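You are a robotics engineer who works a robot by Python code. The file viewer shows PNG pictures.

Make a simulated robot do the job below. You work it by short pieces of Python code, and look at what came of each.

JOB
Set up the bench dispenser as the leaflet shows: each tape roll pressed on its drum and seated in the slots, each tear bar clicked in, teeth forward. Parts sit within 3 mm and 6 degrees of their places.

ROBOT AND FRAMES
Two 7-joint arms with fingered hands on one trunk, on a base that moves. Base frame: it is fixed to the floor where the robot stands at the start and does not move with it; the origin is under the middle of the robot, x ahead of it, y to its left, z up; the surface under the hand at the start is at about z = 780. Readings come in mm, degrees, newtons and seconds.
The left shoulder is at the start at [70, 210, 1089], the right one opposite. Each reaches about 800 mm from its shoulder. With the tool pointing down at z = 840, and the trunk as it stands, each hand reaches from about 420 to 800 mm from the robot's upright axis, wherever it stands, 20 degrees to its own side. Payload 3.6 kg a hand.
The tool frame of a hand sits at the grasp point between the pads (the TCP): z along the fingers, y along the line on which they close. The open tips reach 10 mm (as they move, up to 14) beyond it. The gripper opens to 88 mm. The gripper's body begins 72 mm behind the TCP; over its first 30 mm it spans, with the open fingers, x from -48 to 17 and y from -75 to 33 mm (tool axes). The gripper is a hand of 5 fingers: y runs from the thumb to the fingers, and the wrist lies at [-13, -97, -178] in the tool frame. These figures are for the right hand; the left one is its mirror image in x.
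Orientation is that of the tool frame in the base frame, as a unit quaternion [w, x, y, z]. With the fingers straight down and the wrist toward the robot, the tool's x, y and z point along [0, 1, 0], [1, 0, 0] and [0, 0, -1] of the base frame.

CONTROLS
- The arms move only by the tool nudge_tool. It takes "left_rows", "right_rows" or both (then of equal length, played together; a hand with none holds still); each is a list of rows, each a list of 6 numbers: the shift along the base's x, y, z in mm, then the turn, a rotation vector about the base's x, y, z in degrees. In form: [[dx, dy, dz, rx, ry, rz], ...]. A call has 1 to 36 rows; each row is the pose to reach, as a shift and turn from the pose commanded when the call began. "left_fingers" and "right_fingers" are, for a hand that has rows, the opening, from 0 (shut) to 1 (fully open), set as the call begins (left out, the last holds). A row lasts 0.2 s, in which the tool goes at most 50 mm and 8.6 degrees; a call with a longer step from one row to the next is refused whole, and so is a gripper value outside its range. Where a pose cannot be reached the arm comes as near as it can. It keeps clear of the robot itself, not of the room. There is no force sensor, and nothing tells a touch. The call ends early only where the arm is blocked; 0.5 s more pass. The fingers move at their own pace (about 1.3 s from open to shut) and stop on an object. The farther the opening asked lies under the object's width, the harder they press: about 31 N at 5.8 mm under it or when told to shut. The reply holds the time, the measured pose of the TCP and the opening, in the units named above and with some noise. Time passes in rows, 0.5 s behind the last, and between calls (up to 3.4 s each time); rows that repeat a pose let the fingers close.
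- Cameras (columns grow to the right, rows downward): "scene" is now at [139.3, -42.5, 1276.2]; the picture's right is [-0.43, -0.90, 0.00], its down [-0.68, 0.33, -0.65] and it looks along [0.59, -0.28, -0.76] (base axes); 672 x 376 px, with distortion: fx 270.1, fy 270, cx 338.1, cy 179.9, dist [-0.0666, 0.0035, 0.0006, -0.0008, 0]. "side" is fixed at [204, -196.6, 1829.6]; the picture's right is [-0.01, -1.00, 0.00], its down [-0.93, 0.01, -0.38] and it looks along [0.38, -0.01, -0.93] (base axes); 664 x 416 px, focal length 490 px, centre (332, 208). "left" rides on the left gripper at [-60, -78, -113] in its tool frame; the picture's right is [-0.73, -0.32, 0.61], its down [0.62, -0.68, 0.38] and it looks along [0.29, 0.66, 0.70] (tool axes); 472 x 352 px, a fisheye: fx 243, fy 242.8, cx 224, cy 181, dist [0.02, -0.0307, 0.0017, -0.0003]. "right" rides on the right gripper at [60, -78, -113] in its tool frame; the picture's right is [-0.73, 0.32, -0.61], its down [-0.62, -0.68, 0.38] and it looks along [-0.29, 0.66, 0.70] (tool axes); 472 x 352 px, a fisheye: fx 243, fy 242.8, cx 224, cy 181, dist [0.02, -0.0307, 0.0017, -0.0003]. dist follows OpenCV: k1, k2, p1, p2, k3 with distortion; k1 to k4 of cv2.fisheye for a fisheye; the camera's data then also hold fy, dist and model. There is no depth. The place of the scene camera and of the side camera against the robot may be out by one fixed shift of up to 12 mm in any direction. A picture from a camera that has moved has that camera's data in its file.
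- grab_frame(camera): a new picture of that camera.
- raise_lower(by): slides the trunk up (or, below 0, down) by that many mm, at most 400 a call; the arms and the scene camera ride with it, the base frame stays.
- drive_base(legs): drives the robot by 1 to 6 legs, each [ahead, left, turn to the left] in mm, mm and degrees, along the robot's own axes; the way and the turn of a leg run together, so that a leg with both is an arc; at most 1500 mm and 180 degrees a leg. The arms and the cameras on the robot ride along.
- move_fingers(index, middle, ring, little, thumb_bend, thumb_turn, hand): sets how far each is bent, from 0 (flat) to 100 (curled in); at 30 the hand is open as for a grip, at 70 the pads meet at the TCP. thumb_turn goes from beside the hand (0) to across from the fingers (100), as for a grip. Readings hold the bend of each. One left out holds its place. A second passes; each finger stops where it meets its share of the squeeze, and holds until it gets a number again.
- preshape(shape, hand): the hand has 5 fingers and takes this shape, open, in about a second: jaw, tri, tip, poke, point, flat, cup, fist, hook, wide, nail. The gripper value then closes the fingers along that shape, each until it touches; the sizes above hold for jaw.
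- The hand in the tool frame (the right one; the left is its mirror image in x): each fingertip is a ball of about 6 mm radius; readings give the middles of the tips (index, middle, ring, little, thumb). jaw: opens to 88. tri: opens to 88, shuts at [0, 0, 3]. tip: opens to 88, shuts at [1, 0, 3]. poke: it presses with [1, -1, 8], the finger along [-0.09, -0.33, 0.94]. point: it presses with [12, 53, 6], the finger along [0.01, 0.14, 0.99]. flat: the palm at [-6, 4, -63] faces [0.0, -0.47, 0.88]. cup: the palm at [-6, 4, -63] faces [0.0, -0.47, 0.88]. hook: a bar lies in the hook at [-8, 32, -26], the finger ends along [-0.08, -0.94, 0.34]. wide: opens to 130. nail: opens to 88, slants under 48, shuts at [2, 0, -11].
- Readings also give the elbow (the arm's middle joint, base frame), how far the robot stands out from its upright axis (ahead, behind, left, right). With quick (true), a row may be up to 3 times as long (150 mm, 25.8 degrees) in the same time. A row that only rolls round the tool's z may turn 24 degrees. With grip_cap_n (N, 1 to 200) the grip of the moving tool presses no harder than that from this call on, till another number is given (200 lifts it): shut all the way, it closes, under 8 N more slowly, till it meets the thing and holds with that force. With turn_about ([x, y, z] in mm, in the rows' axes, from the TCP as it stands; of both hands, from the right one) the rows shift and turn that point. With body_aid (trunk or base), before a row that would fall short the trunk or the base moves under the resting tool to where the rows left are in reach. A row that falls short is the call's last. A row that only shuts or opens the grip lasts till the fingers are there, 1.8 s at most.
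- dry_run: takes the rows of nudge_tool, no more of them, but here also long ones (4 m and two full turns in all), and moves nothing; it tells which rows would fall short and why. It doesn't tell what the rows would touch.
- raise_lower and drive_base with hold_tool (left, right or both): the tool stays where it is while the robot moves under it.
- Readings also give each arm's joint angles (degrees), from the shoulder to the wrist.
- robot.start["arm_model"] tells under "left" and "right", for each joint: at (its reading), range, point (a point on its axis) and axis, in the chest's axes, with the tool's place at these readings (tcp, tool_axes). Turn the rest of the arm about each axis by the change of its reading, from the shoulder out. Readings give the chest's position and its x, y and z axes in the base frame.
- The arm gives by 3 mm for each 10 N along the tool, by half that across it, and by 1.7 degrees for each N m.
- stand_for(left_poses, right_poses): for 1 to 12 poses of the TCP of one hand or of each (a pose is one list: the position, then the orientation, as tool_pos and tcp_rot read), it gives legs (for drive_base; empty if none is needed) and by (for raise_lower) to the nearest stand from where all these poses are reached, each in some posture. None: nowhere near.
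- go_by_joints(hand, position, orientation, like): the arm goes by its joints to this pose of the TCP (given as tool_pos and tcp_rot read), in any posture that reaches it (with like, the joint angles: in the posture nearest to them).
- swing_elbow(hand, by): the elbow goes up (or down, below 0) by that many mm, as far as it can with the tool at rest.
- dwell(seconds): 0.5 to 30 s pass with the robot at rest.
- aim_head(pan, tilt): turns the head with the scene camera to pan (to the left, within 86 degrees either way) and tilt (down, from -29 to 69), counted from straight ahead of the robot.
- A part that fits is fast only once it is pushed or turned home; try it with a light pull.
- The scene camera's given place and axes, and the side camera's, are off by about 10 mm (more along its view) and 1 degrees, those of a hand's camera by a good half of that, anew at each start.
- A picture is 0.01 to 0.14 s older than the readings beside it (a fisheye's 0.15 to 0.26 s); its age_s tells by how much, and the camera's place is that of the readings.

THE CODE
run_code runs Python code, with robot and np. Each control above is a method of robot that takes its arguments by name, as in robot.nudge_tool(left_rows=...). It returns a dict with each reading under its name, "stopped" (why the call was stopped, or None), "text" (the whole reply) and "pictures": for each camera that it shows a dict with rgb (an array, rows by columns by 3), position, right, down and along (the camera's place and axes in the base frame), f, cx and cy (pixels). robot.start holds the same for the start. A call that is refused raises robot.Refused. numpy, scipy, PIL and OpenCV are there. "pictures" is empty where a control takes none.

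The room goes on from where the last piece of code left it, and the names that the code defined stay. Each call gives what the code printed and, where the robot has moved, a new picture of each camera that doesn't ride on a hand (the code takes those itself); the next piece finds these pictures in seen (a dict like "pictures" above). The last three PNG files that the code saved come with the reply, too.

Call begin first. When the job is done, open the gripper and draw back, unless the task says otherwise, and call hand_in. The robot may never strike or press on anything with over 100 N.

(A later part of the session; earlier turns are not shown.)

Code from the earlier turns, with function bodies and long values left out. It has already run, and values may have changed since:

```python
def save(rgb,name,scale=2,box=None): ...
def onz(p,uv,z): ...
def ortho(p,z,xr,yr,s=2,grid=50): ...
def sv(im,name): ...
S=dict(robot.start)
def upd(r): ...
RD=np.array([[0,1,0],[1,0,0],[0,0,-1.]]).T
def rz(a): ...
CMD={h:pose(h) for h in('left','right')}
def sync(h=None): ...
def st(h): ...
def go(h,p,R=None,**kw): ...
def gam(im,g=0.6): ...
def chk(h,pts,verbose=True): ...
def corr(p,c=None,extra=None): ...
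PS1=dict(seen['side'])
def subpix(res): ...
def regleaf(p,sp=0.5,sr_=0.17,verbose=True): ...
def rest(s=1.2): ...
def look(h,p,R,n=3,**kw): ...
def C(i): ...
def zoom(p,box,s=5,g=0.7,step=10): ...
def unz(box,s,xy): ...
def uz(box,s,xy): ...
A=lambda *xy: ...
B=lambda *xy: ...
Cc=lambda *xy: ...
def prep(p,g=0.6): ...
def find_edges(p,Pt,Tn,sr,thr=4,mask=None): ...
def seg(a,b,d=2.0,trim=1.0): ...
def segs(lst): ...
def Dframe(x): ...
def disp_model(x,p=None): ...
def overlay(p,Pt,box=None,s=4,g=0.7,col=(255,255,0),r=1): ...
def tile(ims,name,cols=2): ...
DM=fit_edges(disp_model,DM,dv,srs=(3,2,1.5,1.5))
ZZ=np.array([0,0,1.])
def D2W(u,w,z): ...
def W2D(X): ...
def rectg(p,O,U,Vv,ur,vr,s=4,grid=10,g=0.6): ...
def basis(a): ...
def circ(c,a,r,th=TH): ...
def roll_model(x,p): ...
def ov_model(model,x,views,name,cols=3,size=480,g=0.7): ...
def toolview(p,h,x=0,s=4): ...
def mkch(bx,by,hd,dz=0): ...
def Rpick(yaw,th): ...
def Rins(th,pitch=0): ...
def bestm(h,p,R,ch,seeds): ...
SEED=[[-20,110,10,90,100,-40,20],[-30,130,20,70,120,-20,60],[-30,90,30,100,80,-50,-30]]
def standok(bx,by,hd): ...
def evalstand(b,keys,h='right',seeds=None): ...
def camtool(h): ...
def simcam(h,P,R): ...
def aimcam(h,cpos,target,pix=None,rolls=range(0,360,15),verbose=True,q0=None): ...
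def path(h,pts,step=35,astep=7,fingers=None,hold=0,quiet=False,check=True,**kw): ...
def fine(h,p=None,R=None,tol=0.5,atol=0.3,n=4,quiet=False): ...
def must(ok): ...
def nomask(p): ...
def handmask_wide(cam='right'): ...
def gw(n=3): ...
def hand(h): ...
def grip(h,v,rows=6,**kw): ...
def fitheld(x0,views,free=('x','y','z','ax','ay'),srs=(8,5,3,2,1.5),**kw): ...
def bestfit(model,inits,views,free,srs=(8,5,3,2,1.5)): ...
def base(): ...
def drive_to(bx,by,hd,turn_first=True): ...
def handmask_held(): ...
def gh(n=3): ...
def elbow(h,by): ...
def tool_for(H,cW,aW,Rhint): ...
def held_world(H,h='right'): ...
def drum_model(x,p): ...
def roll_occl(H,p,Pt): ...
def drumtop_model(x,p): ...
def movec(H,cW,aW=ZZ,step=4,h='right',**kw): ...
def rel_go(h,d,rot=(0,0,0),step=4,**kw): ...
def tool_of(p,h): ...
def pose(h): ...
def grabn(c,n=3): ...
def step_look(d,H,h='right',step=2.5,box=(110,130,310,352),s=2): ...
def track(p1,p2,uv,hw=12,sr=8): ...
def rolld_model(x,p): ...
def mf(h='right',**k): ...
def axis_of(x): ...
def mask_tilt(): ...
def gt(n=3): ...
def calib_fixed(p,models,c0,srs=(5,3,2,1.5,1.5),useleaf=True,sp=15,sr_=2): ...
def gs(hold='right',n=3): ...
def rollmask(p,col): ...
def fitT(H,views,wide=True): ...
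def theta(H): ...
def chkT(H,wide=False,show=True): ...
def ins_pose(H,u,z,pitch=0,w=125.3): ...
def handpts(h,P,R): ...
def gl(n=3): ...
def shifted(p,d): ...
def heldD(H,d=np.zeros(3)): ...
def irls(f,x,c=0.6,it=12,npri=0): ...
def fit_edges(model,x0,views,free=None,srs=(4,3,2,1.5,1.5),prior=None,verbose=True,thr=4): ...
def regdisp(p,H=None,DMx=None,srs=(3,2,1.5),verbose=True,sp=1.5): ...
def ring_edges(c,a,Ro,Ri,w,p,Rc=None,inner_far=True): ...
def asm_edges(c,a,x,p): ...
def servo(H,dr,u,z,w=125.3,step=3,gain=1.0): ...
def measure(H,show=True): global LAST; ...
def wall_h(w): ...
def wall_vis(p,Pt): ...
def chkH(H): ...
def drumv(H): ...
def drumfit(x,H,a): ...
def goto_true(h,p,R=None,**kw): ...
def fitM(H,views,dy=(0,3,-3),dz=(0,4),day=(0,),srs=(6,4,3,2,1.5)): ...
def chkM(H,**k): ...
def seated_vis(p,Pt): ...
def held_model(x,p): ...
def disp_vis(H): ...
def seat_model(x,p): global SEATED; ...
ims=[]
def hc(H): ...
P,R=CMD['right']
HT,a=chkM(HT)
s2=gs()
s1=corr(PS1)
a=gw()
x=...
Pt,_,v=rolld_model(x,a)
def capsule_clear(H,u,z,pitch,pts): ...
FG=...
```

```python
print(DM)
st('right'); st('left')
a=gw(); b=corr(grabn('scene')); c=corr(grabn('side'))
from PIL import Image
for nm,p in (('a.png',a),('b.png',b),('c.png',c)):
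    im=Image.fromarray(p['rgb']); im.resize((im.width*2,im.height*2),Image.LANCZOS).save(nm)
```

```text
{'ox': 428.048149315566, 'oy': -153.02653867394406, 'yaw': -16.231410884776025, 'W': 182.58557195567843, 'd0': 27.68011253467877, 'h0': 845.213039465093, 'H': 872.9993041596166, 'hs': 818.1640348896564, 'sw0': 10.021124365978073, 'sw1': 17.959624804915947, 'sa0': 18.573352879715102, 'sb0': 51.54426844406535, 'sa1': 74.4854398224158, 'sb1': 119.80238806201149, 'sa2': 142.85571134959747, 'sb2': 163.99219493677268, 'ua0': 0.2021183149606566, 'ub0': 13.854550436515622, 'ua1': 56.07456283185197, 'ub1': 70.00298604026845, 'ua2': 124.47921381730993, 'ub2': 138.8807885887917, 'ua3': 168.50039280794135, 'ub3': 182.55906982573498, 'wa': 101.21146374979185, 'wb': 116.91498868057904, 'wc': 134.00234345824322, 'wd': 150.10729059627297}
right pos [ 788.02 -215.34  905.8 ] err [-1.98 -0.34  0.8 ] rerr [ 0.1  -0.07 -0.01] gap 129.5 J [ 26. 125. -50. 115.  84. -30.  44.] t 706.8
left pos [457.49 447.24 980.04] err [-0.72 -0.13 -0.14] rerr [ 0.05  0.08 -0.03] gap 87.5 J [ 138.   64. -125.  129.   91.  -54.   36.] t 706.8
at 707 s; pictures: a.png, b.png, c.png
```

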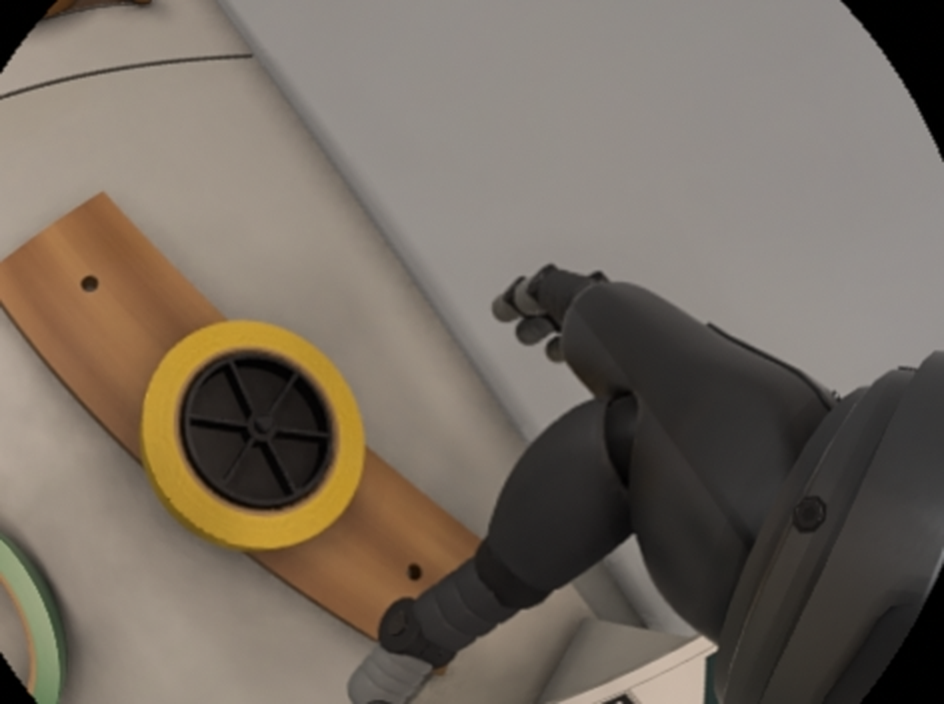

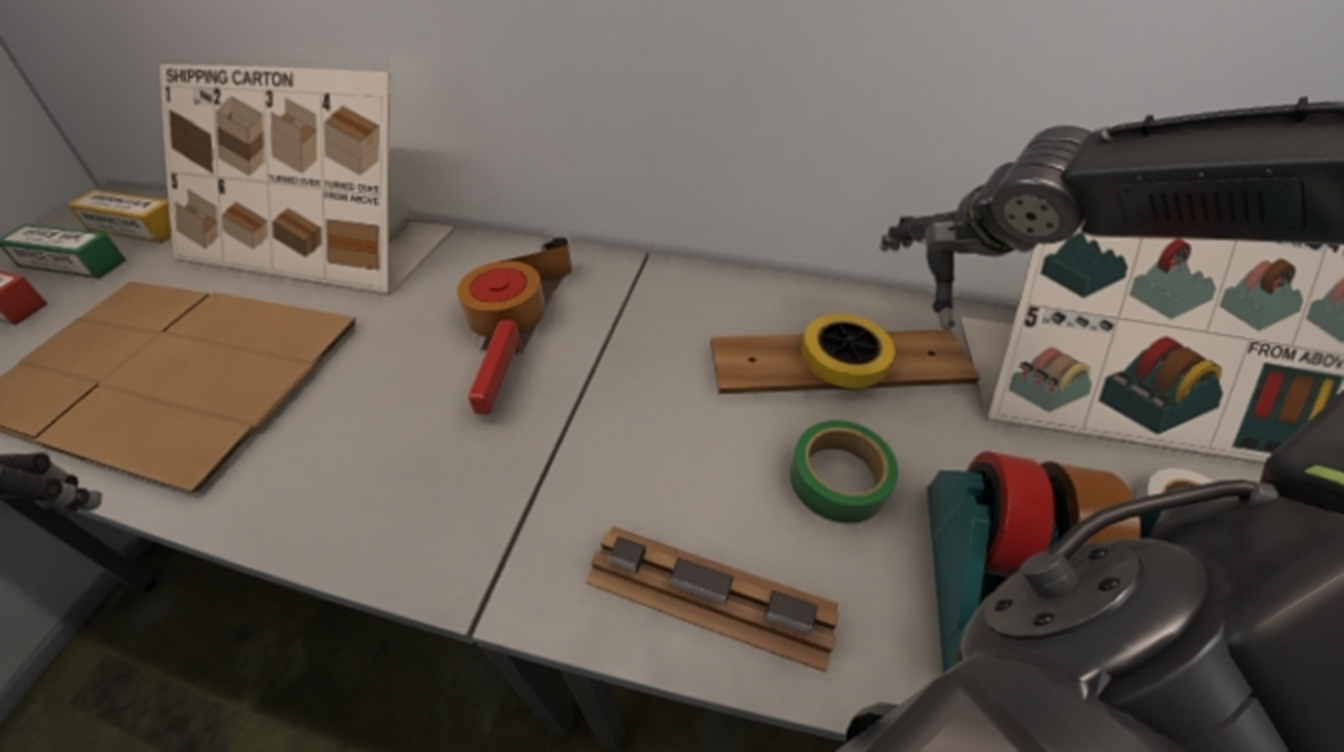

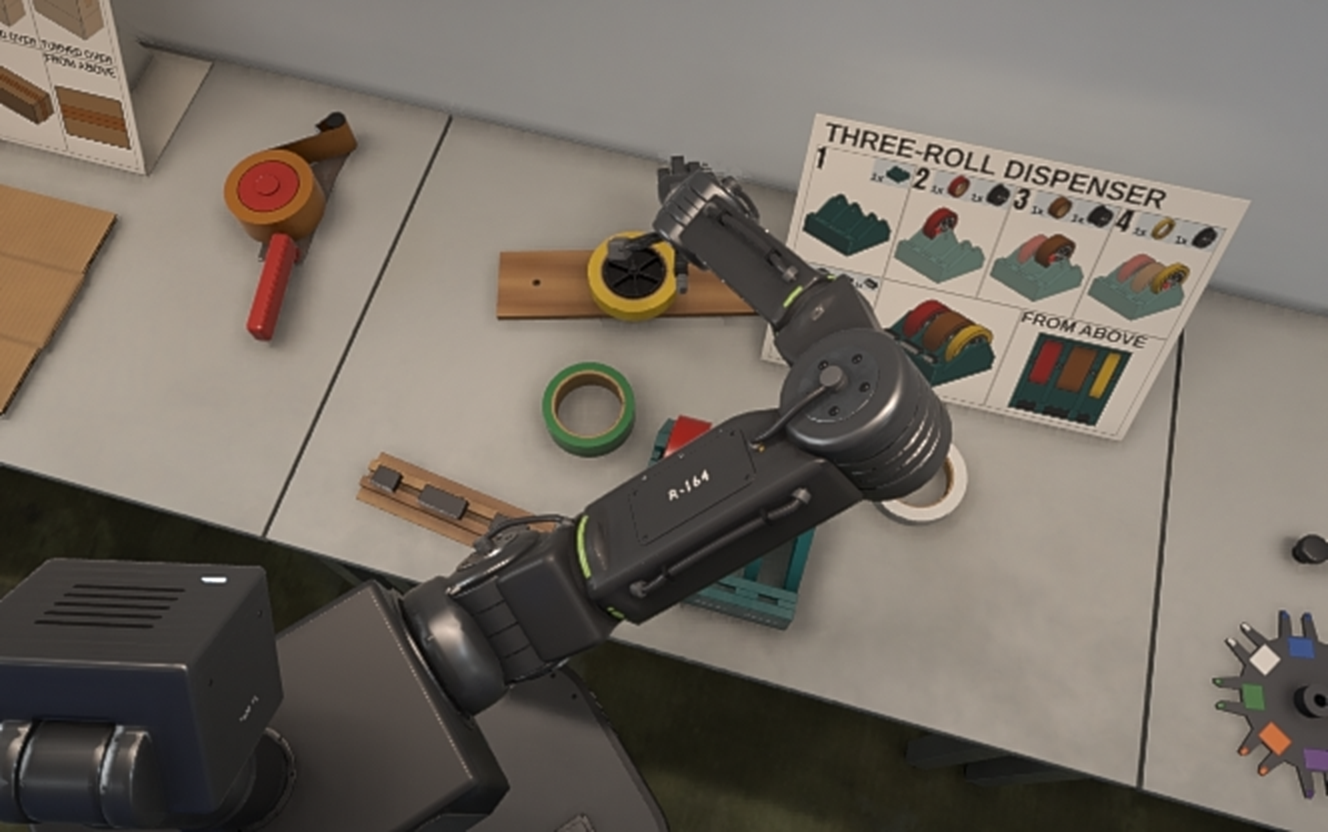

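```python
x=fit_edges(rolld_model,x,[a],free=['x','y'])
Rg=rz(5)@RD
cW=np.array([x['x'],x['y'],806.3])
Pg=cW-Rg@np.array([-4,1,0])
print(Pg)
must(go('right',Pg+[0,0,50],Rg,step=20)); rest(1.2); st('right')
a2=gw()
x=fit_edges(rolld_model,x,[a2],free=['x','y'])
Pt,_,v=rolld_model(x,a2); sv(overlay(a2,Pt[v],(60,120,330,352),3),'a.png')
# reach check of the seat pose at the dispenser stand
chD=mkch(60,90,-5,24)
for th in (18,22,26):
    Rp=Rpick(5,th); Hh=dict(x=-4,y=1,z=-1,ax=0,ay=0,az=0,a0=tuple(Rp.T@ZZ),Ro=55.3,Ri=38.2,w=23.6,drum=True,Rf=42.1,Rd=33.9)
    for pitch in (-10,0,10):
        P,R=ins_pose(Hh,153.6,853,pitch)
        m,q=bestm('right',P,R,chD,SEED)
        print(th,pitch,capsule_clear(Hh,153.6,853,pitch,FG),round(m),None if q is None else np.round(q))
```

```text
{'x': 798.18, 'y': -168.9} n [168] med 0.312 sd [0.04 0.04]
[ 796.84 -165.    806.3 ]
right pos [ 795.51 -164.01  857.4 ] err [-1.33  0.99  1.1 ] rerr [ 0.05 -0.1   0.01] gap 129.5 J [ 22. 114. -45. 117.  64. -37.  64.] t 708.3
right pos [ 795.5  -164.    857.39] err [-1.34  1.    1.09] rerr [ 0.05 -0.1   0.02] gap 129.5 J [ 22. 114. -45. 117.  64. -37.  64.] t 709.5
{'x': 798.21, 'y': -168.49} n [127] med 0.245 sd [0.04 0.04]
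18 -10 {'thumb': -4.1, 'index': 12.1, 'middle': 9.9, 'ring': 2.7, 'ringflat': 13.5, 'little': -2.8, 'littleflat': 10.9, 'wrist z': 881} 28 [ -8.  48.  13.  83. 131. -53. -16.]
18 0 {'thumb': 1.8, 'index': 12.0, 'middle': 6.2, 'ring': -3.9, 'ringflat': 7.1, 'little': -4.1, 'littleflat': 5.3, 'wrist z': 899} 29 [-10.  58.   6.  85. 135. -48.  -8.]
18 10 {'thumb': 6.0, 'index': 10.2, 'middle': 0.6, 'ring': -4.4, 'ringflat': -1.2, 'little': 4.7, 'littleflat': 5.2, 'wrist z': 915} 32 [ -8.  62.   3.  85. 132. -49.   5.]
22 -10 {'thumb': -3.1, 'index': 12.7, 'middle': 10.7, 'ring': 3.2, 'ringflat': 14.7, 'little': -1.8, 'littleflat': 13.1, 'wrist z': 893} 31 [-11.  53.  11.  86. 133. -47. -17.]
22 0 {'thumb': 3.2, 'index': 12.5, 'middle': 7.2, 'ring': -3.6, 'ringflat': 8.7, 'little': -5.1, 'littleflat': 7.7, 'wrist z': 911} 33 [-11.  59.   7.  87. 131. -46.  -5.]
22 10 {'thumb': 7.1, 'index': 11.1, 'middle': 1.2, 'ring': -5.9, 'ringflat': 0.3, 'little': 3.3, 'littleflat': 7.0, 'wrist z': 927} 32 [ -8.  65.   1.  86. 132. -47.   5.]
26 -10 {'thumb': -2.2, 'index': 13.6, 'middle': 11.4, 'ring': 3.4, 'ringflat': 15.9, 'little': -0.6, 'littleflat': 15.2, 'wrist z': 904} 32 [-11.  50.  15.  89. 122. -49. -11.]
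26 0 {'thumb': 4.8, 'index': 13.0, 'middle': 7.7, 'ring': -3.3, 'ringflat': 10.1, 'little': -5.0, 'littleflat': 10.0, 'wrist z': 923} 36 [-12.  61.   7.  89. 128. -44.  -3.]
26 10 {'thumb': 8.2, 'index': 11.9, 'middle': 1.8, 'ring': -6.8, 'ringflat': 1.6, 'little': 2.1, 'littleflat': 8.5, 'wrist z': 938} 35 [ -8.  68.   0.  88. 129. -45.   7.]
at 710 s; pictures: scene, side, a.png
```

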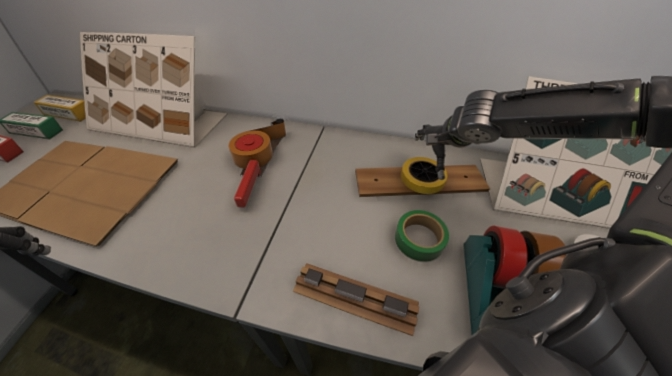

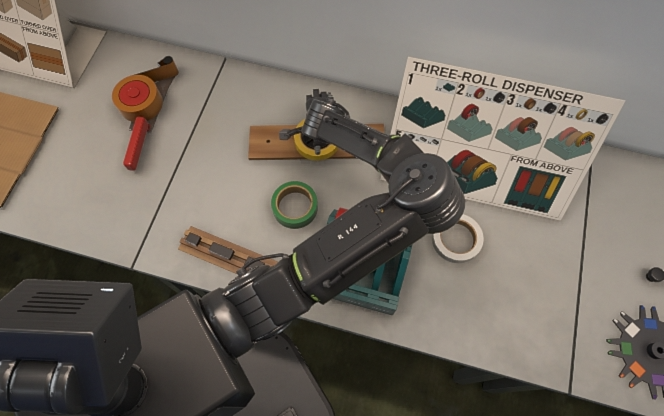

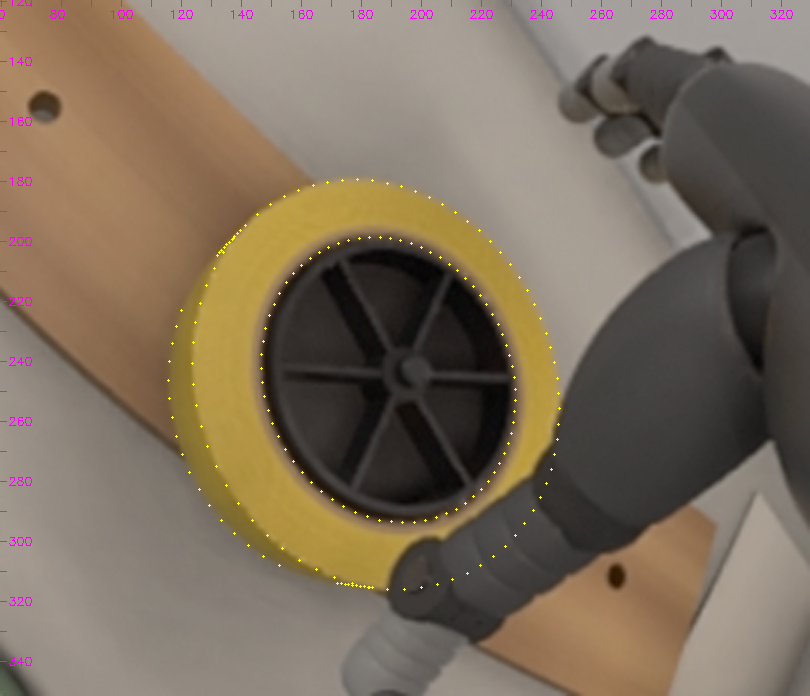

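```python
cW=np.array([798.2,-168.7,806.3]); Pg=cW-Rg@np.array([-4,1,0])
must(goto_true('right',Pg+[0,0,25],Rg,step=10,fingers=0.96)); rest(1.0); st('right'); hand('right')
must(goto_true('right',Pg,Rg,step=6)); rest(1.0); st('right'); print(pose('right')[0]-Pg)
a=gw(); x2=fit_edges(rolld_model,x,[a],free=['x','y'])
Pt,_,v=rolld_model(x2,a); sv(overlay(a,Pt[v],(90,100,330,352),3),'a.png')
```

```text
right pos [ 797.64 -164.76  829.83] err [-0.55  1.04 -0.38] rerr [ 0.12 -0.24  0.1 ] gap 125.9 J [ 21. 110. -48. 116.  58. -36.  67.] t 710.7
right pos [ 797.58 -164.54  829.85] err [-0.61  1.26 -0.36] rerr [ 0.13 -0.25  0.11] gap 126.0 J [ 21. 110. -48. 116.  58. -37.  67.] t 711.7
right gap 126.0 bend [16.0, 17.0, 14.0, 1.0, 0.0, 100.0] tips [[5.4, 67.7, -10.4], [-9.5, 67.8, -9.2], [-23.7, 68.9, -11.6], [-38.1, 63.8, -30.2], [0.1, -69.0, -10.3]]
right pos [ 796.07 -165.29  806.72] err [-1.4   0.77  0.06] rerr [0.21 0.17 0.24] gap 126.0 J [ 21. 108. -50. 115.  54. -36.  69.] t 712.9
right pos [ 796.05 -165.22  806.61] err [-1.42  0.84 -0.05] rerr [0.21 0.17 0.21] gap 126.0 J [ 21. 108. -50. 115.  54. -36.  69.] t 713.9
[-0.81 -0.41  0.31]
{'x': 798.19, 'y': -168.49} n [87] med 0.612 sd [0.05 0.04]
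at 714 s; pictures: scene, side, a.png
```

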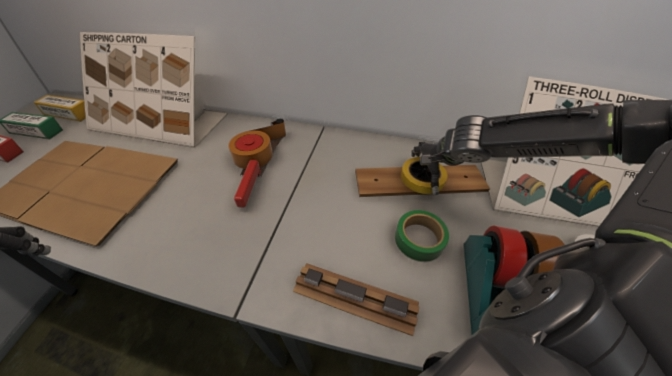

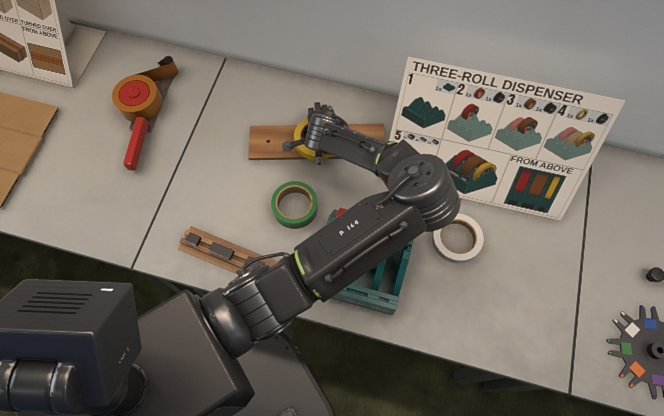

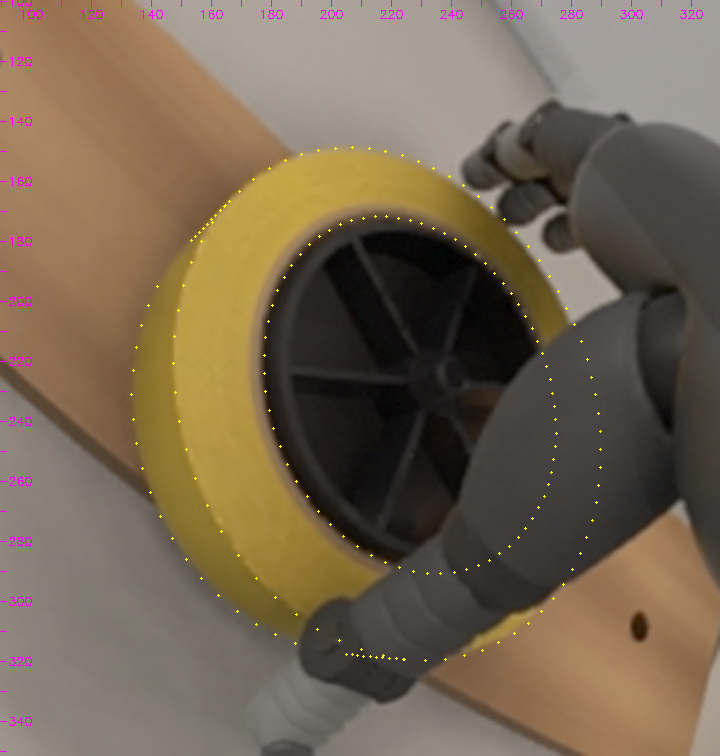

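```python
grip('right',0.0,8); rest(1.0)
P,R=pose('right'); c=R.T@(cW-P)
HY=dict(x=c[0],y=c[1],z=c[2],ax=0,ay=0,az=0,a0=tuple(R.T@ZZ),Ro=55.3,Ri=38.2,w=23.6,drum=True,Rf=42.1,Rd=33.9)
HY,a=chkH(HY)
must(rel_go('right',[12,8,0],step=3,quiet=True)); rest(1.0)
HY,a=chkH(HY); st('right')
Pt,_,v=held_model(HY,a); sv(overlay(a,Pt[v],(90,100,330,352),3),'a.png')
```

```text
right gap 104.6 bend [23.0, 24.0, 26.0, 29.0, 9.0, 98.0] tips [[5.5, 60.4, -3.8], [-8.6, 59.3, -2.2], [-23.4, 56.4, -2.4], [-36.0, 50.4, -17.9], [0.3, -56.7, -1.4]]
  held [-3.56  1.05  3.61 -0.13 -1.02] world [ 797.37 -168.58  805.47] [-0.    0.02  1.  ] gap 102.5 [23.0, 24.0, 26.0, 29.0, 9.0, 99.0]
  held [-3.96 -0.38  3.96 -0.03 -0.89] world [ 809.05 -160.78  804.96] [-0.    0.01  1.  ] gap 102.1 [25.0, 25.0, 27.0, 29.0, 5.0, 98.0]
right pos [ 809.11 -156.81  808.93] err [-0.36  1.25  2.27] rerr [0.25 0.19 0.23] gap 102.1 J [ 20. 105. -46. 113.  56. -38.  66.] t 719.8
at 720 s; pictures: scene, side, a.png
```

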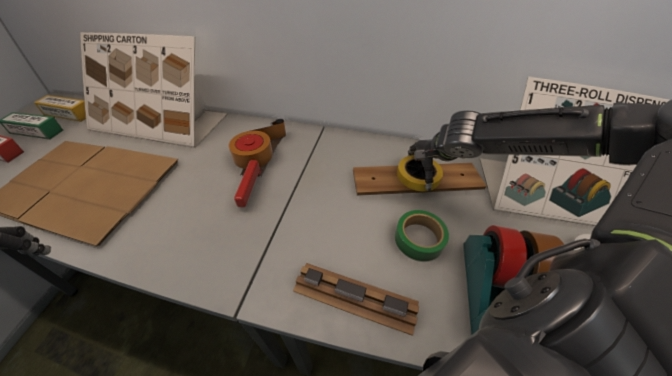

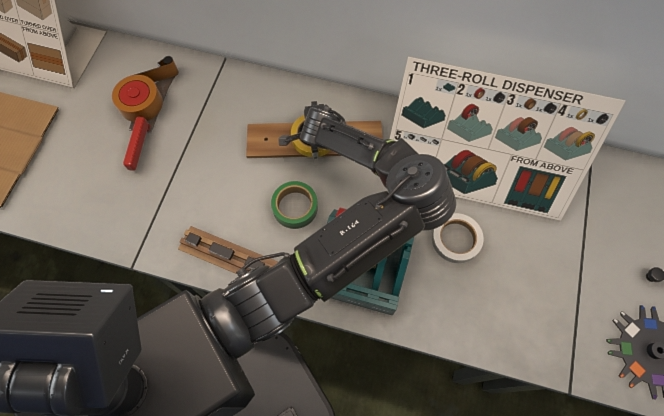

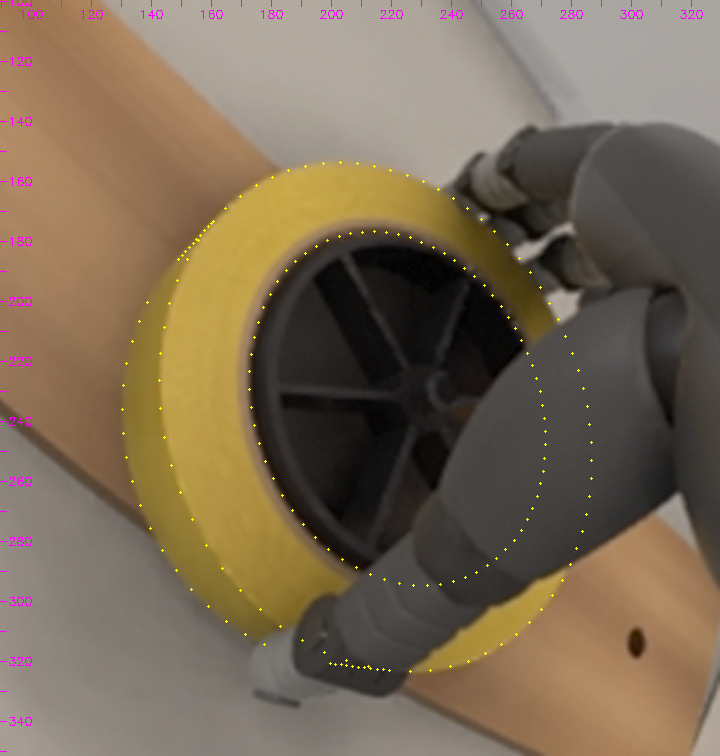

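```python
must(rel_go('right',[0,0,1.5],quiet=True))
must(rel_go('right',[17,10.5,0],step=3,quiet=True)); rest(1.0)
HY,a=chkH(HY); st('right')
c,_=held_world(HY); d=np.array([842.5,-140.5])-c[:2]; print(d)
must(rel_go('right',[d[0],d[1],0],step=3,quiet=True)); rest(1.0)
HY,a=chkH(HY); st('right')
Pt,_,v=held_model(HY,a); sv(overlay(a,Pt[v],(90,100,330,352),3),'a.png')
```

```text
held [-4.51 -1.2   4.64 -0.03 -0.86] world [ 825.2  -151.88  804.94] [-0.01  0.01  1.  ] gap 103.4 [26.0, 26.0, 28.0, 29.0, 0.0, 98.0]
right pos [ 826.03 -147.3   809.59] err [-0.44  0.26  1.43] rerr [0.33 0.04 0.13] gap 103.4 J [ 20. 100. -42. 109.  58. -43.  61.] t 723.1
[17.3  11.38]
  held [-3.9  -1.47  5.63 -0.28 -0.87] world [ 840.09 -139.96  806.26] [-0.    0.01  1.  ] gap 100.2 [26.0, 25.0, 28.0, 29.0, 5.0, 97.0]
right pos [ 841.29 -135.96  811.88] err [-2.47  0.21  3.72] rerr [0.21 0.47 0.04] gap 100.2 J [ 21.  94. -38. 106.  58. -48.  57.] t 726.0
at 726 s; pictures: scene, side, a.png
```

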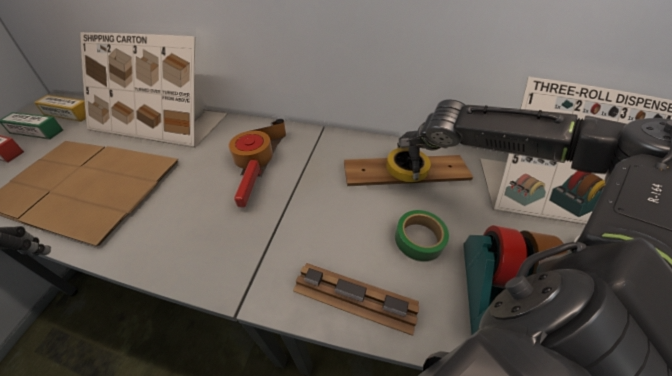

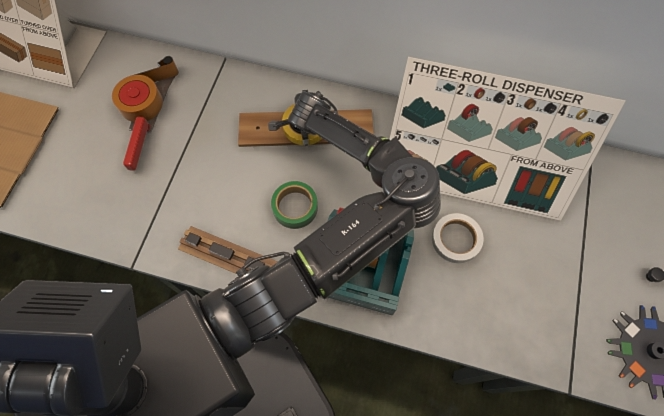

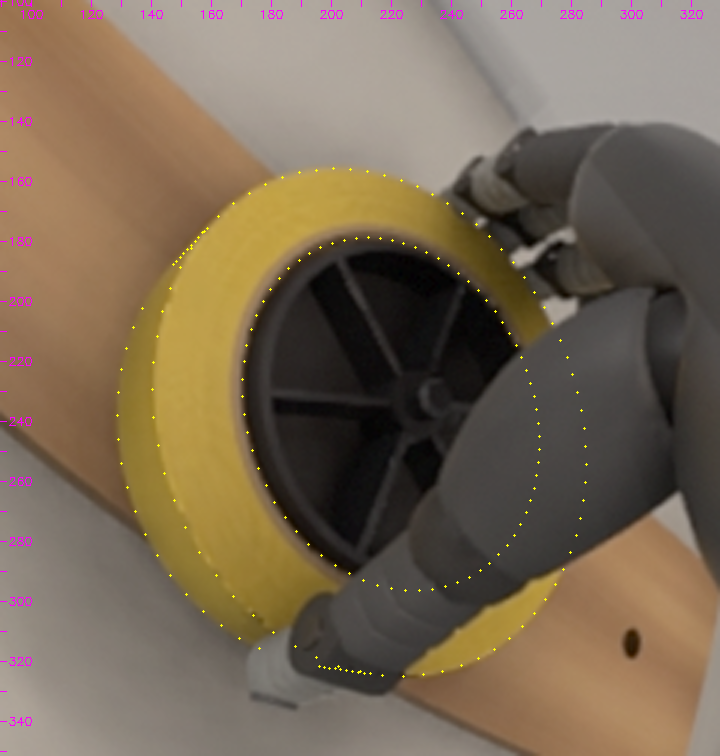

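```python
grip('right',0.96,7); rest(0.6); st('right')
must(rel_go('right',[0,0,30],step=8,quiet=True)); rest(1.0)
a=gw(); x=fit_edges(rolld_model,dict(x,x=840,y=-140),[a],free=['x','y'],srs=(6,4,3,2,1.5))
cW=np.array([x['x'],x['y'],806.3])
for yaw in (5,15,25):
  for th in (20,):
    Rp=Rpick(yaw,th); Pp=cW-Rp@np.array([-4,1,-1.])
    m,q=bestm('right',Pp,Rp,None,[S['right_joint angles']]); print(yaw,th,Pp,round(m),None if q is None else np.round(q)); chk('right',[(Pp+[0,0,35],Rp),(Pp,Rp)])
Pt,_,v=rolld_model(x,a); sv(overlay(a,Pt[v],(60,100,330,352),3),'a.png')
print(S['right_fingertips'])
```

```text
right gap 125.6 bend [16.0, 17.0, 14.0, 3.0, 0.0, 100.0] tips [[4.8, 68.3, -10.4], [-9.0, 68.2, -9.0], [-22.9, 69.1, -11.9], [-38.1, 63.5, -28.8], [0.2, -69.2, -11.4]]
right pos [ 842.95 -136.37  809.58] err [-0.81 -0.19  1.42] rerr [0.19 0.13 0.14] gap 125.6 J [ 21.  94. -38. 106.  58. -48.  57.] t 729.0
{'x': 840.25, 'y': -139.58} n [117] med 0.413 sd [0.04 0.04]
5 20 [ 838.96 -136.27  803.99] 12 [  92.   85. -108.  108.   42.  -69.   59.]
every row is in reach
15 20 [ 838.4  -136.54  803.99] 18 [ 19.  87. -33. 110.  41. -63.  47.]
every row is in reach
25 20 [ 837.9  -136.91  803.99] 29 [ 18.  92. -36. 110.  45. -52.  40.]
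every row is in reach
[[4.8, 68.3, -10.4], [-9.0, 68.2, -9.0], [-22.9, 69.1, -11.9], [-38.1, 63.5, -28.8], [0.2, -69.2, -11.4]]
at 731 s; pictures: scene, side, a.png
```

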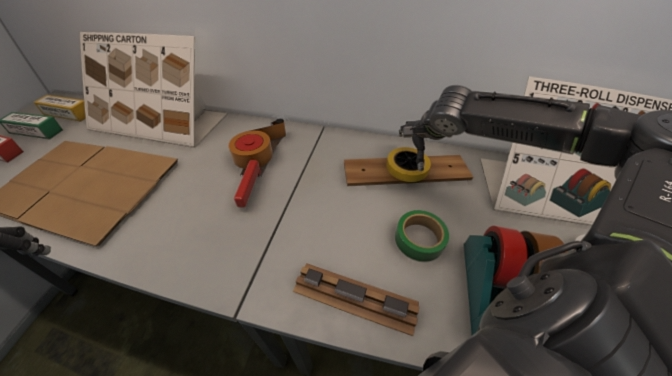

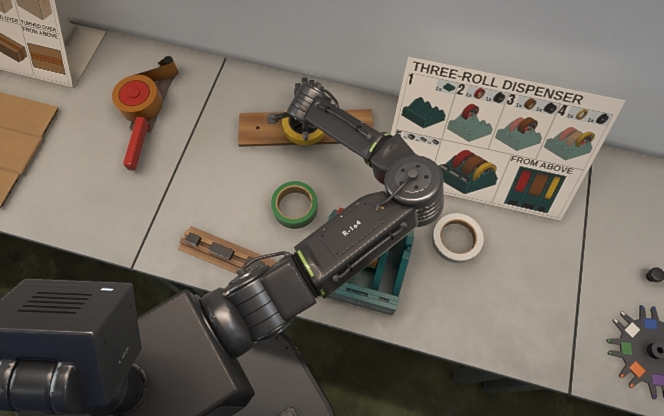

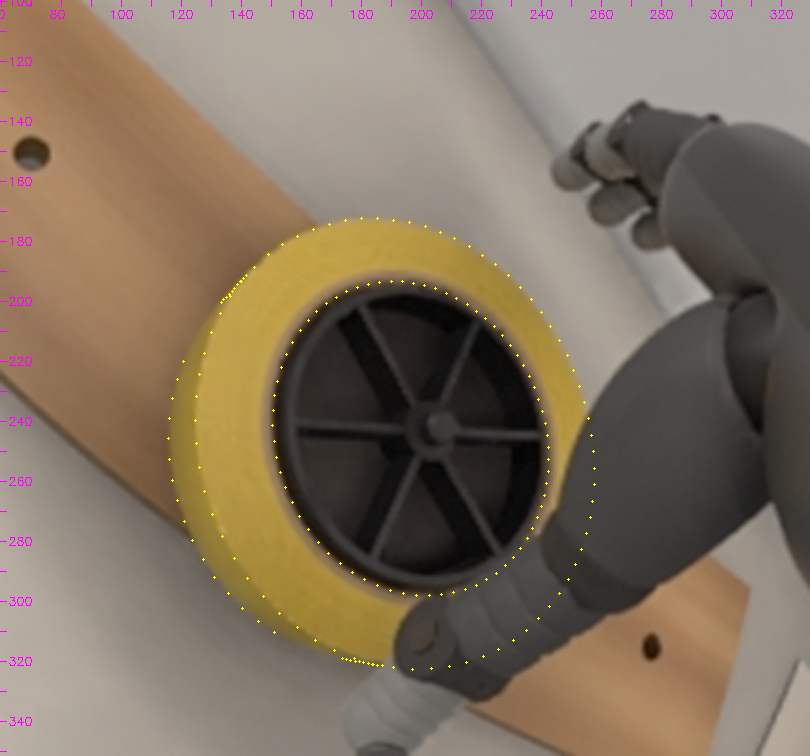

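```python
Rp=Rpick(20,20); Pp=cW-Rp@np.array([-4,1,-2.5])
must(go('right',Pp+[0,0,38],Rp,step=10,astep=5,quiet=True)); rest(1.0); st('right')
a=gw(); x2=fit_edges(rolld_model,x,[a],free=['x','y'])
must(goto_true('right',Pp+[0,0,14],Rp,step=6,quiet=True)); rest(1.0); print(pose('right')[0]-Pp)
must(goto_true('right',Pp,Rp,step=5,quiet=True)); rest(1.0); print(pose('right')[0]-Pp); st('right')
a=gw(); x2=fit_edges(rolld_model,x,[a],free=['x','y'])
Pt,_,v=rolld_model(x2,a); sv(overlay(a,Pt[v],(90,100,330,352),3),'a.png')
```

```text
right pos [ 838.41 -138.04  841.11] err [ 0.1  -0.85  0.53] rerr [0.13 0.08 0.27] gap 125.6 J [ 21.  94. -33. 112.  49. -59.  41.] t 734.0
{'x': 841.22, 'y': -140.05} n [154] med 0.238 sd [0.03 0.03]
[-0.33  1.01 15.12]
[-0.53 -0.18  0.18]
right pos [ 837.78 -137.38  802.76] err [-0.76 -0.01  1.82] rerr [ 0.26  0.41 -0.2 ] gap 125.4 J [ 19.  90. -35. 111.  43. -57.  45.] t 738.8
{'x': 842.47, 'y': -139.94} n [80] med 0.235 sd [0.04 0.04]
at 739 s; pictures: scene, side, a.png
```

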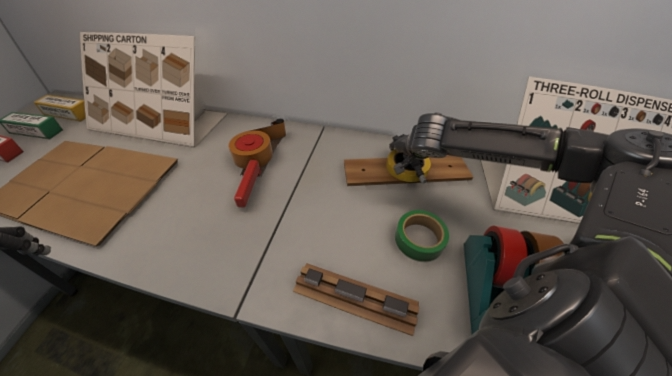

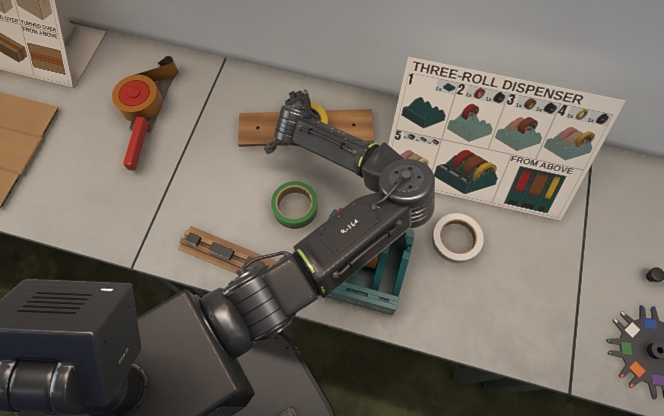

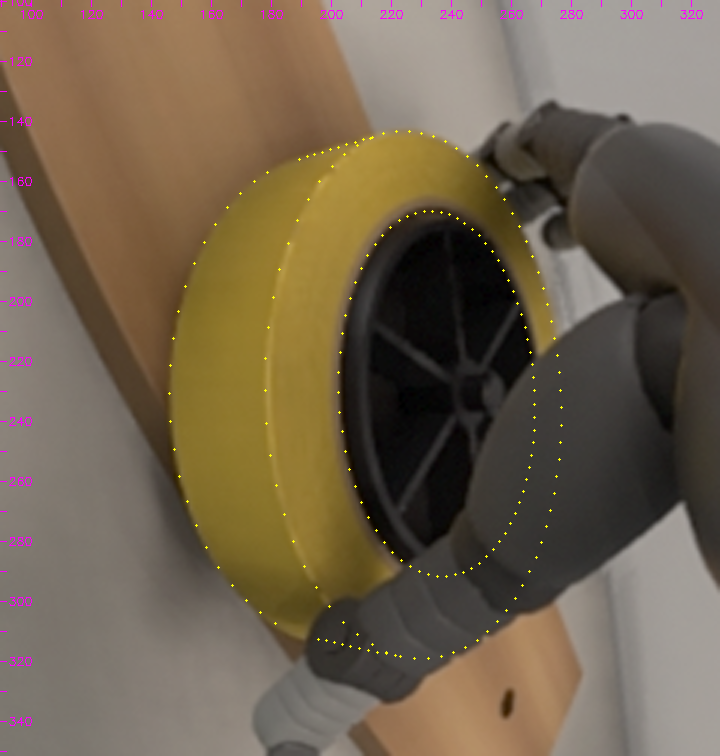

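```python
grip('right',0.0,8,grip_cap_n=18); rest(1.0); st('right')
P,R=pose('right'); c=R.T@(np.array([842,-140,806.3])-P)
HY=dict(x=c[0],y=c[1],z=c[2],ax=0,ay=0,az=0,a0=tuple(R.T@ZZ),Ro=55.3,Ri=38.2,w=23.6,drum=True,Rf=42.1,Rd=33.9)
ims=[]
def chkY(H):
    a=gh(); H=fitheld(H,[a],srs=(5,3,2,1.5),verbose=False)
    print('  held',np.array([H['x'],H['y'],H['z']]),'theta',np.array(theta(H)),'world',*held_world(H),'gap',S['right_finger_gap'],S['right_bend'],'err',pose('right')[0]-CMD['right'][0])
    Pt,_,v=held_model(H,a); ims.append(overlay(a,Pt[v],(120,120,310,352),2,g=0.6)); return H
HY=chkY(HY)
e=(pose('right')[0]-CMD['right'][0])[2]
must(rel_go('right',[0,0,max(e-1,0)+3],step=1.5,quiet=True)); rest(1.0)
HY=chkY(HY); hand('right')
tile(ims,'a.png')
```

```text
right gap 109.7 bend [24.0, 24.0, 24.0, 21.0, 0.0, 100.0] tips [[5.5, 60.1, -5.3], [-10.5, 60.6, -2.8], [-22.8, 58.4, -4.3], [-36.4, 53.6, -19.7], [1.9, -58.9, -3.9]]
right pos [ 836.52 -135.62  802.97] err [-2.03  1.74  2.03] rerr [ 0.34 -0.02 -0.12] gap 109.1 J [ 19.  90. -35. 111.  42. -57.  45.] t 742.0
  held [-5.58  3.25  0.41] theta [19.73 -0.84] world [ 841.39 -139.6   804.5 ] [-0.02 -0.    1.  ] gap 109.1 [24.0, 24.0, 25.0, 21.0, 0.0, 100.0] err [-2.03  1.74  2.03]
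  held [-4.56 -0.04 -0.88] theta [18.7   0.63] world [ 839.03 -141.65  808.52] [0.   0.02 1.  ] gap 108.2 [25.0, 24.0, 26.0, 21.0, 0.0, 100.0] err [-0.83 -0.51  1.18]
right gap 108.2 bend [25.0, 24.0, 26.0, 21.0, 0.0, 100.0] tips [[5.7, 59.5, -4.3], [-8.7, 58.3, -2.3], [-23.3, 56.6, -3.4], [-36.4, 53.6, -19.7], [2.0, -60.6, -4.0]]
at 744 s; pictures: scene, side, a.png
```

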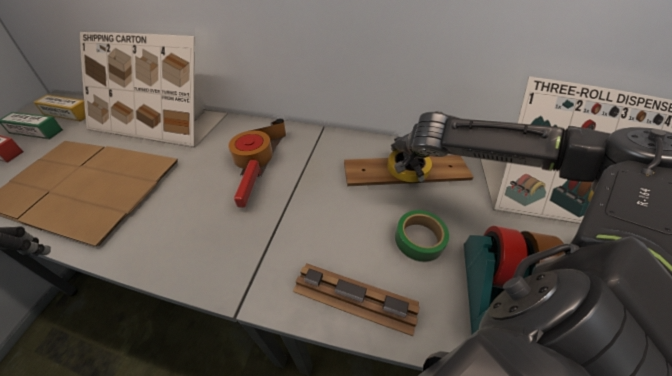

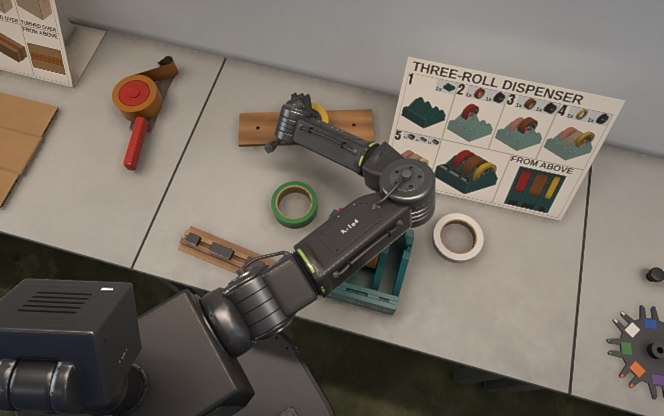

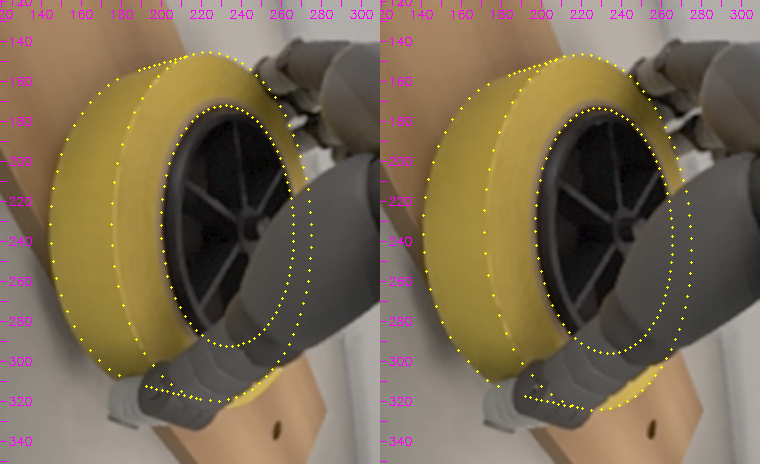

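```python
ims=[]
for dz in (4,5):
    must(rel_go('right',[0,0,dz],step=1.5,quiet=True)); rest(1.0); HY=chkY(HY)
    if HY['z']>3: break
rest(4); HY=chkY(HY); hand('right')
tile(ims,'a.png',3)
```

```text
held [-4.54 -0.12 -0.69] theta [18.7   0.99] world [ 838.74 -142.22  811.36] [0.01 0.03 1.  ] gap 107.5 [25.0, 24.0, 26.0, 21.0, 0.0, 100.0] err [-1.05 -1.02  0.18]
  held [-4.32 -0.15 -0.71] theta [19.12  1.03] world [ 838.2  -141.97  815.43] [0.01 0.02 1.  ] gap 107.5 [25.0, 24.0, 26.0, 21.0, 0.0, 100.0] err [-1.5  -0.95 -0.68]
  held [-4.45 -0.15 -0.67] theta [19.11  1.06] world [ 838.35 -142.1   815.44] [0.01 0.02 1.  ] gap 107.6 [25.0, 24.0, 25.0, 21.0, 0.0, 100.0] err [-1.4  -0.95 -0.68]
right gap 107.6 bend [25.0, 24.0, 25.0, 21.0, 0.0, 100.0] tips [[6.9, 59.1, -3.8], [-8.7, 58.3, -2.3], [-23.3, 56.6, -3.4], [-36.4, 53.6, -19.7], [0.8, -59.6, -4.1]]
at 752 s; pictures: scene, side, a.png
```

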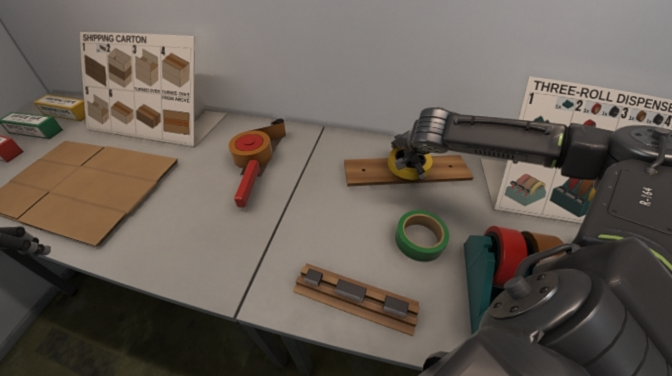

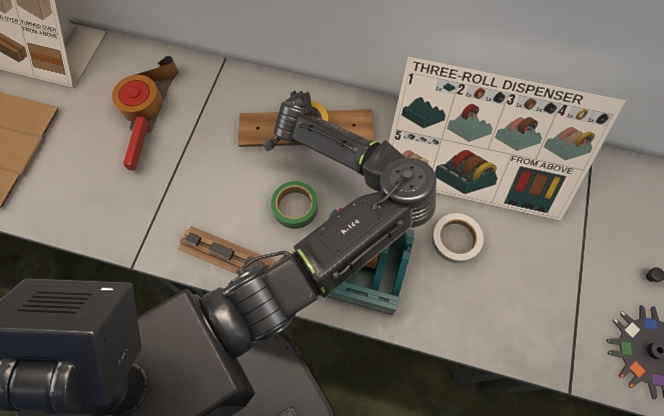

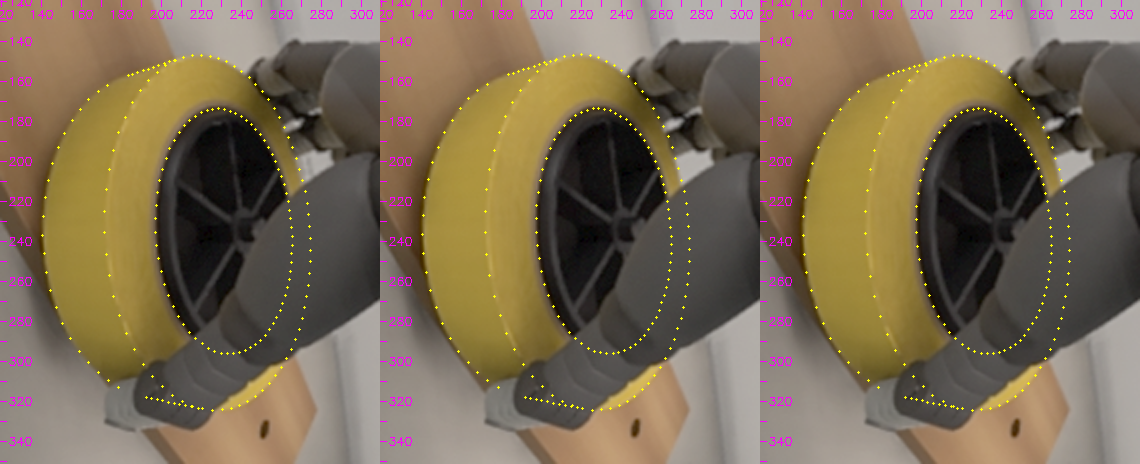

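```python
ims=[]
must(rel_go('right',[0,0,10],step=2,quiet=True)); rest(1.0); HY=chkY(HY)
must(rel_go('right',[0,0,30],step=5,quiet=True)); rest(1.0); HY=chkY(HY)
r=upd(robot.raise_lower(by=50)); print(r['stopped']); rest(1.0); sync(); HY=chkY(HY); st('right'); st('left')
print(S['text'])
tile(ims,'a.png',3)
```

```text
held [-4.5  -0.2  -0.53] theta [19.14  1.08] world [ 839.56 -140.56  825.33] [0.01 0.02 1.  ] gap 107.6 [25.0, 24.0, 25.0, 21.0, 0.0, 100.0] err [-0.18  0.68 -0.68]
  held [-4.68  0.01 -0.33] theta [18.84  1.11] world [ 838.56 -140.68  857.25] [0.01 0.02 1.  ] gap 107.5 [25.0, 24.0, 25.0, 21.0, 0.0, 100.0] err [-1.45  0.72  1.37]
None
  held [-4.61  0.22 -0.04] theta [19.36  0.82] world [ 840.31 -141.13  904.32] [0.01 0.01 1.  ] gap 107.6 [25.0, 24.0, 25.0, 21.0, 0.0, 100.0] err [0. 0. 0.]
right pos [ 838.65 -137.14  902.71] err [0. 0. 0.] rerr [0. 0. 0.] gap 107.6 J [ 20.  94. -30. 113.  50. -61.  41.] t 759.6
left pos [ 459.25  445.27 1031.03] err [0. 0. 0.] rerr [0. 0. 0.] gap 87.5 J [ 138.   64. -124.  129.   90.  -54.   36.] t 759.6
time: 759.6
left_tool_pos: [458.8, 445.7, 1029.5]
left_tcp_rot: [-0.001, 0.692, 0.722, 0.0]
left_finger_gap: 87.5
left_shape: jaw
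left_bend: [30.0, 30.0, 30.0, 30.0, 30.0, 97.0]
left_fingertips: [[-4.3, 48.6, 1.4], [9.1, 49.9, 2.6], [23.2, 49.7, -0.1], [35.6, 48.0, -16.0], [0.2, -50.1, 0.6]]
left_joint angles: [137.8, 64.3, -124.1, 129.1, 90.4, -54.5, 35.8]
left_elbow: [86.2, 558.5, 1217.7]
right_tool_pos: [838.0, -136.5, 903.8]
right_tcp_rot: [0.14, 0.567, 0.806, -0.1]
right_finger_gap: 107.6
right_shape: wide
right_bend: [25.0, 24.0, 25.0, 21.0, 0.0, 100.0]
right_fingertips: [[6.9, 59.1, -3.8], [-8.7, 58.3, -2.3], [-23.3, 56.6, -3.4], [-36.4, 53.6, -19.7], [1.7, -59.5, -4.4]]
right_joint angles: [19.9, 94.3, -29.7, 112.6, 50.4, -60.8, 40.6]
right_elbow: [533.7, -334.3, 1129.6]
trunk travel left (down, up): [-649.0, 291.0]
robot x, y, heading: [180.4, 54.6, 32.2]
stands out: [525.0, 267.0, 547.0, 581.0]
chest position: [182.7, 55.4, 1114.0]
chest axes: [[0.8471, 0.5315, -0.002], [-0.5315, 0.8471, 0.0008], [0.0021, 0.0004, 1.0]]
head pan, tilt: [-35.1, 45.1]
at 760 s; pictures: scene, side, a.png
```

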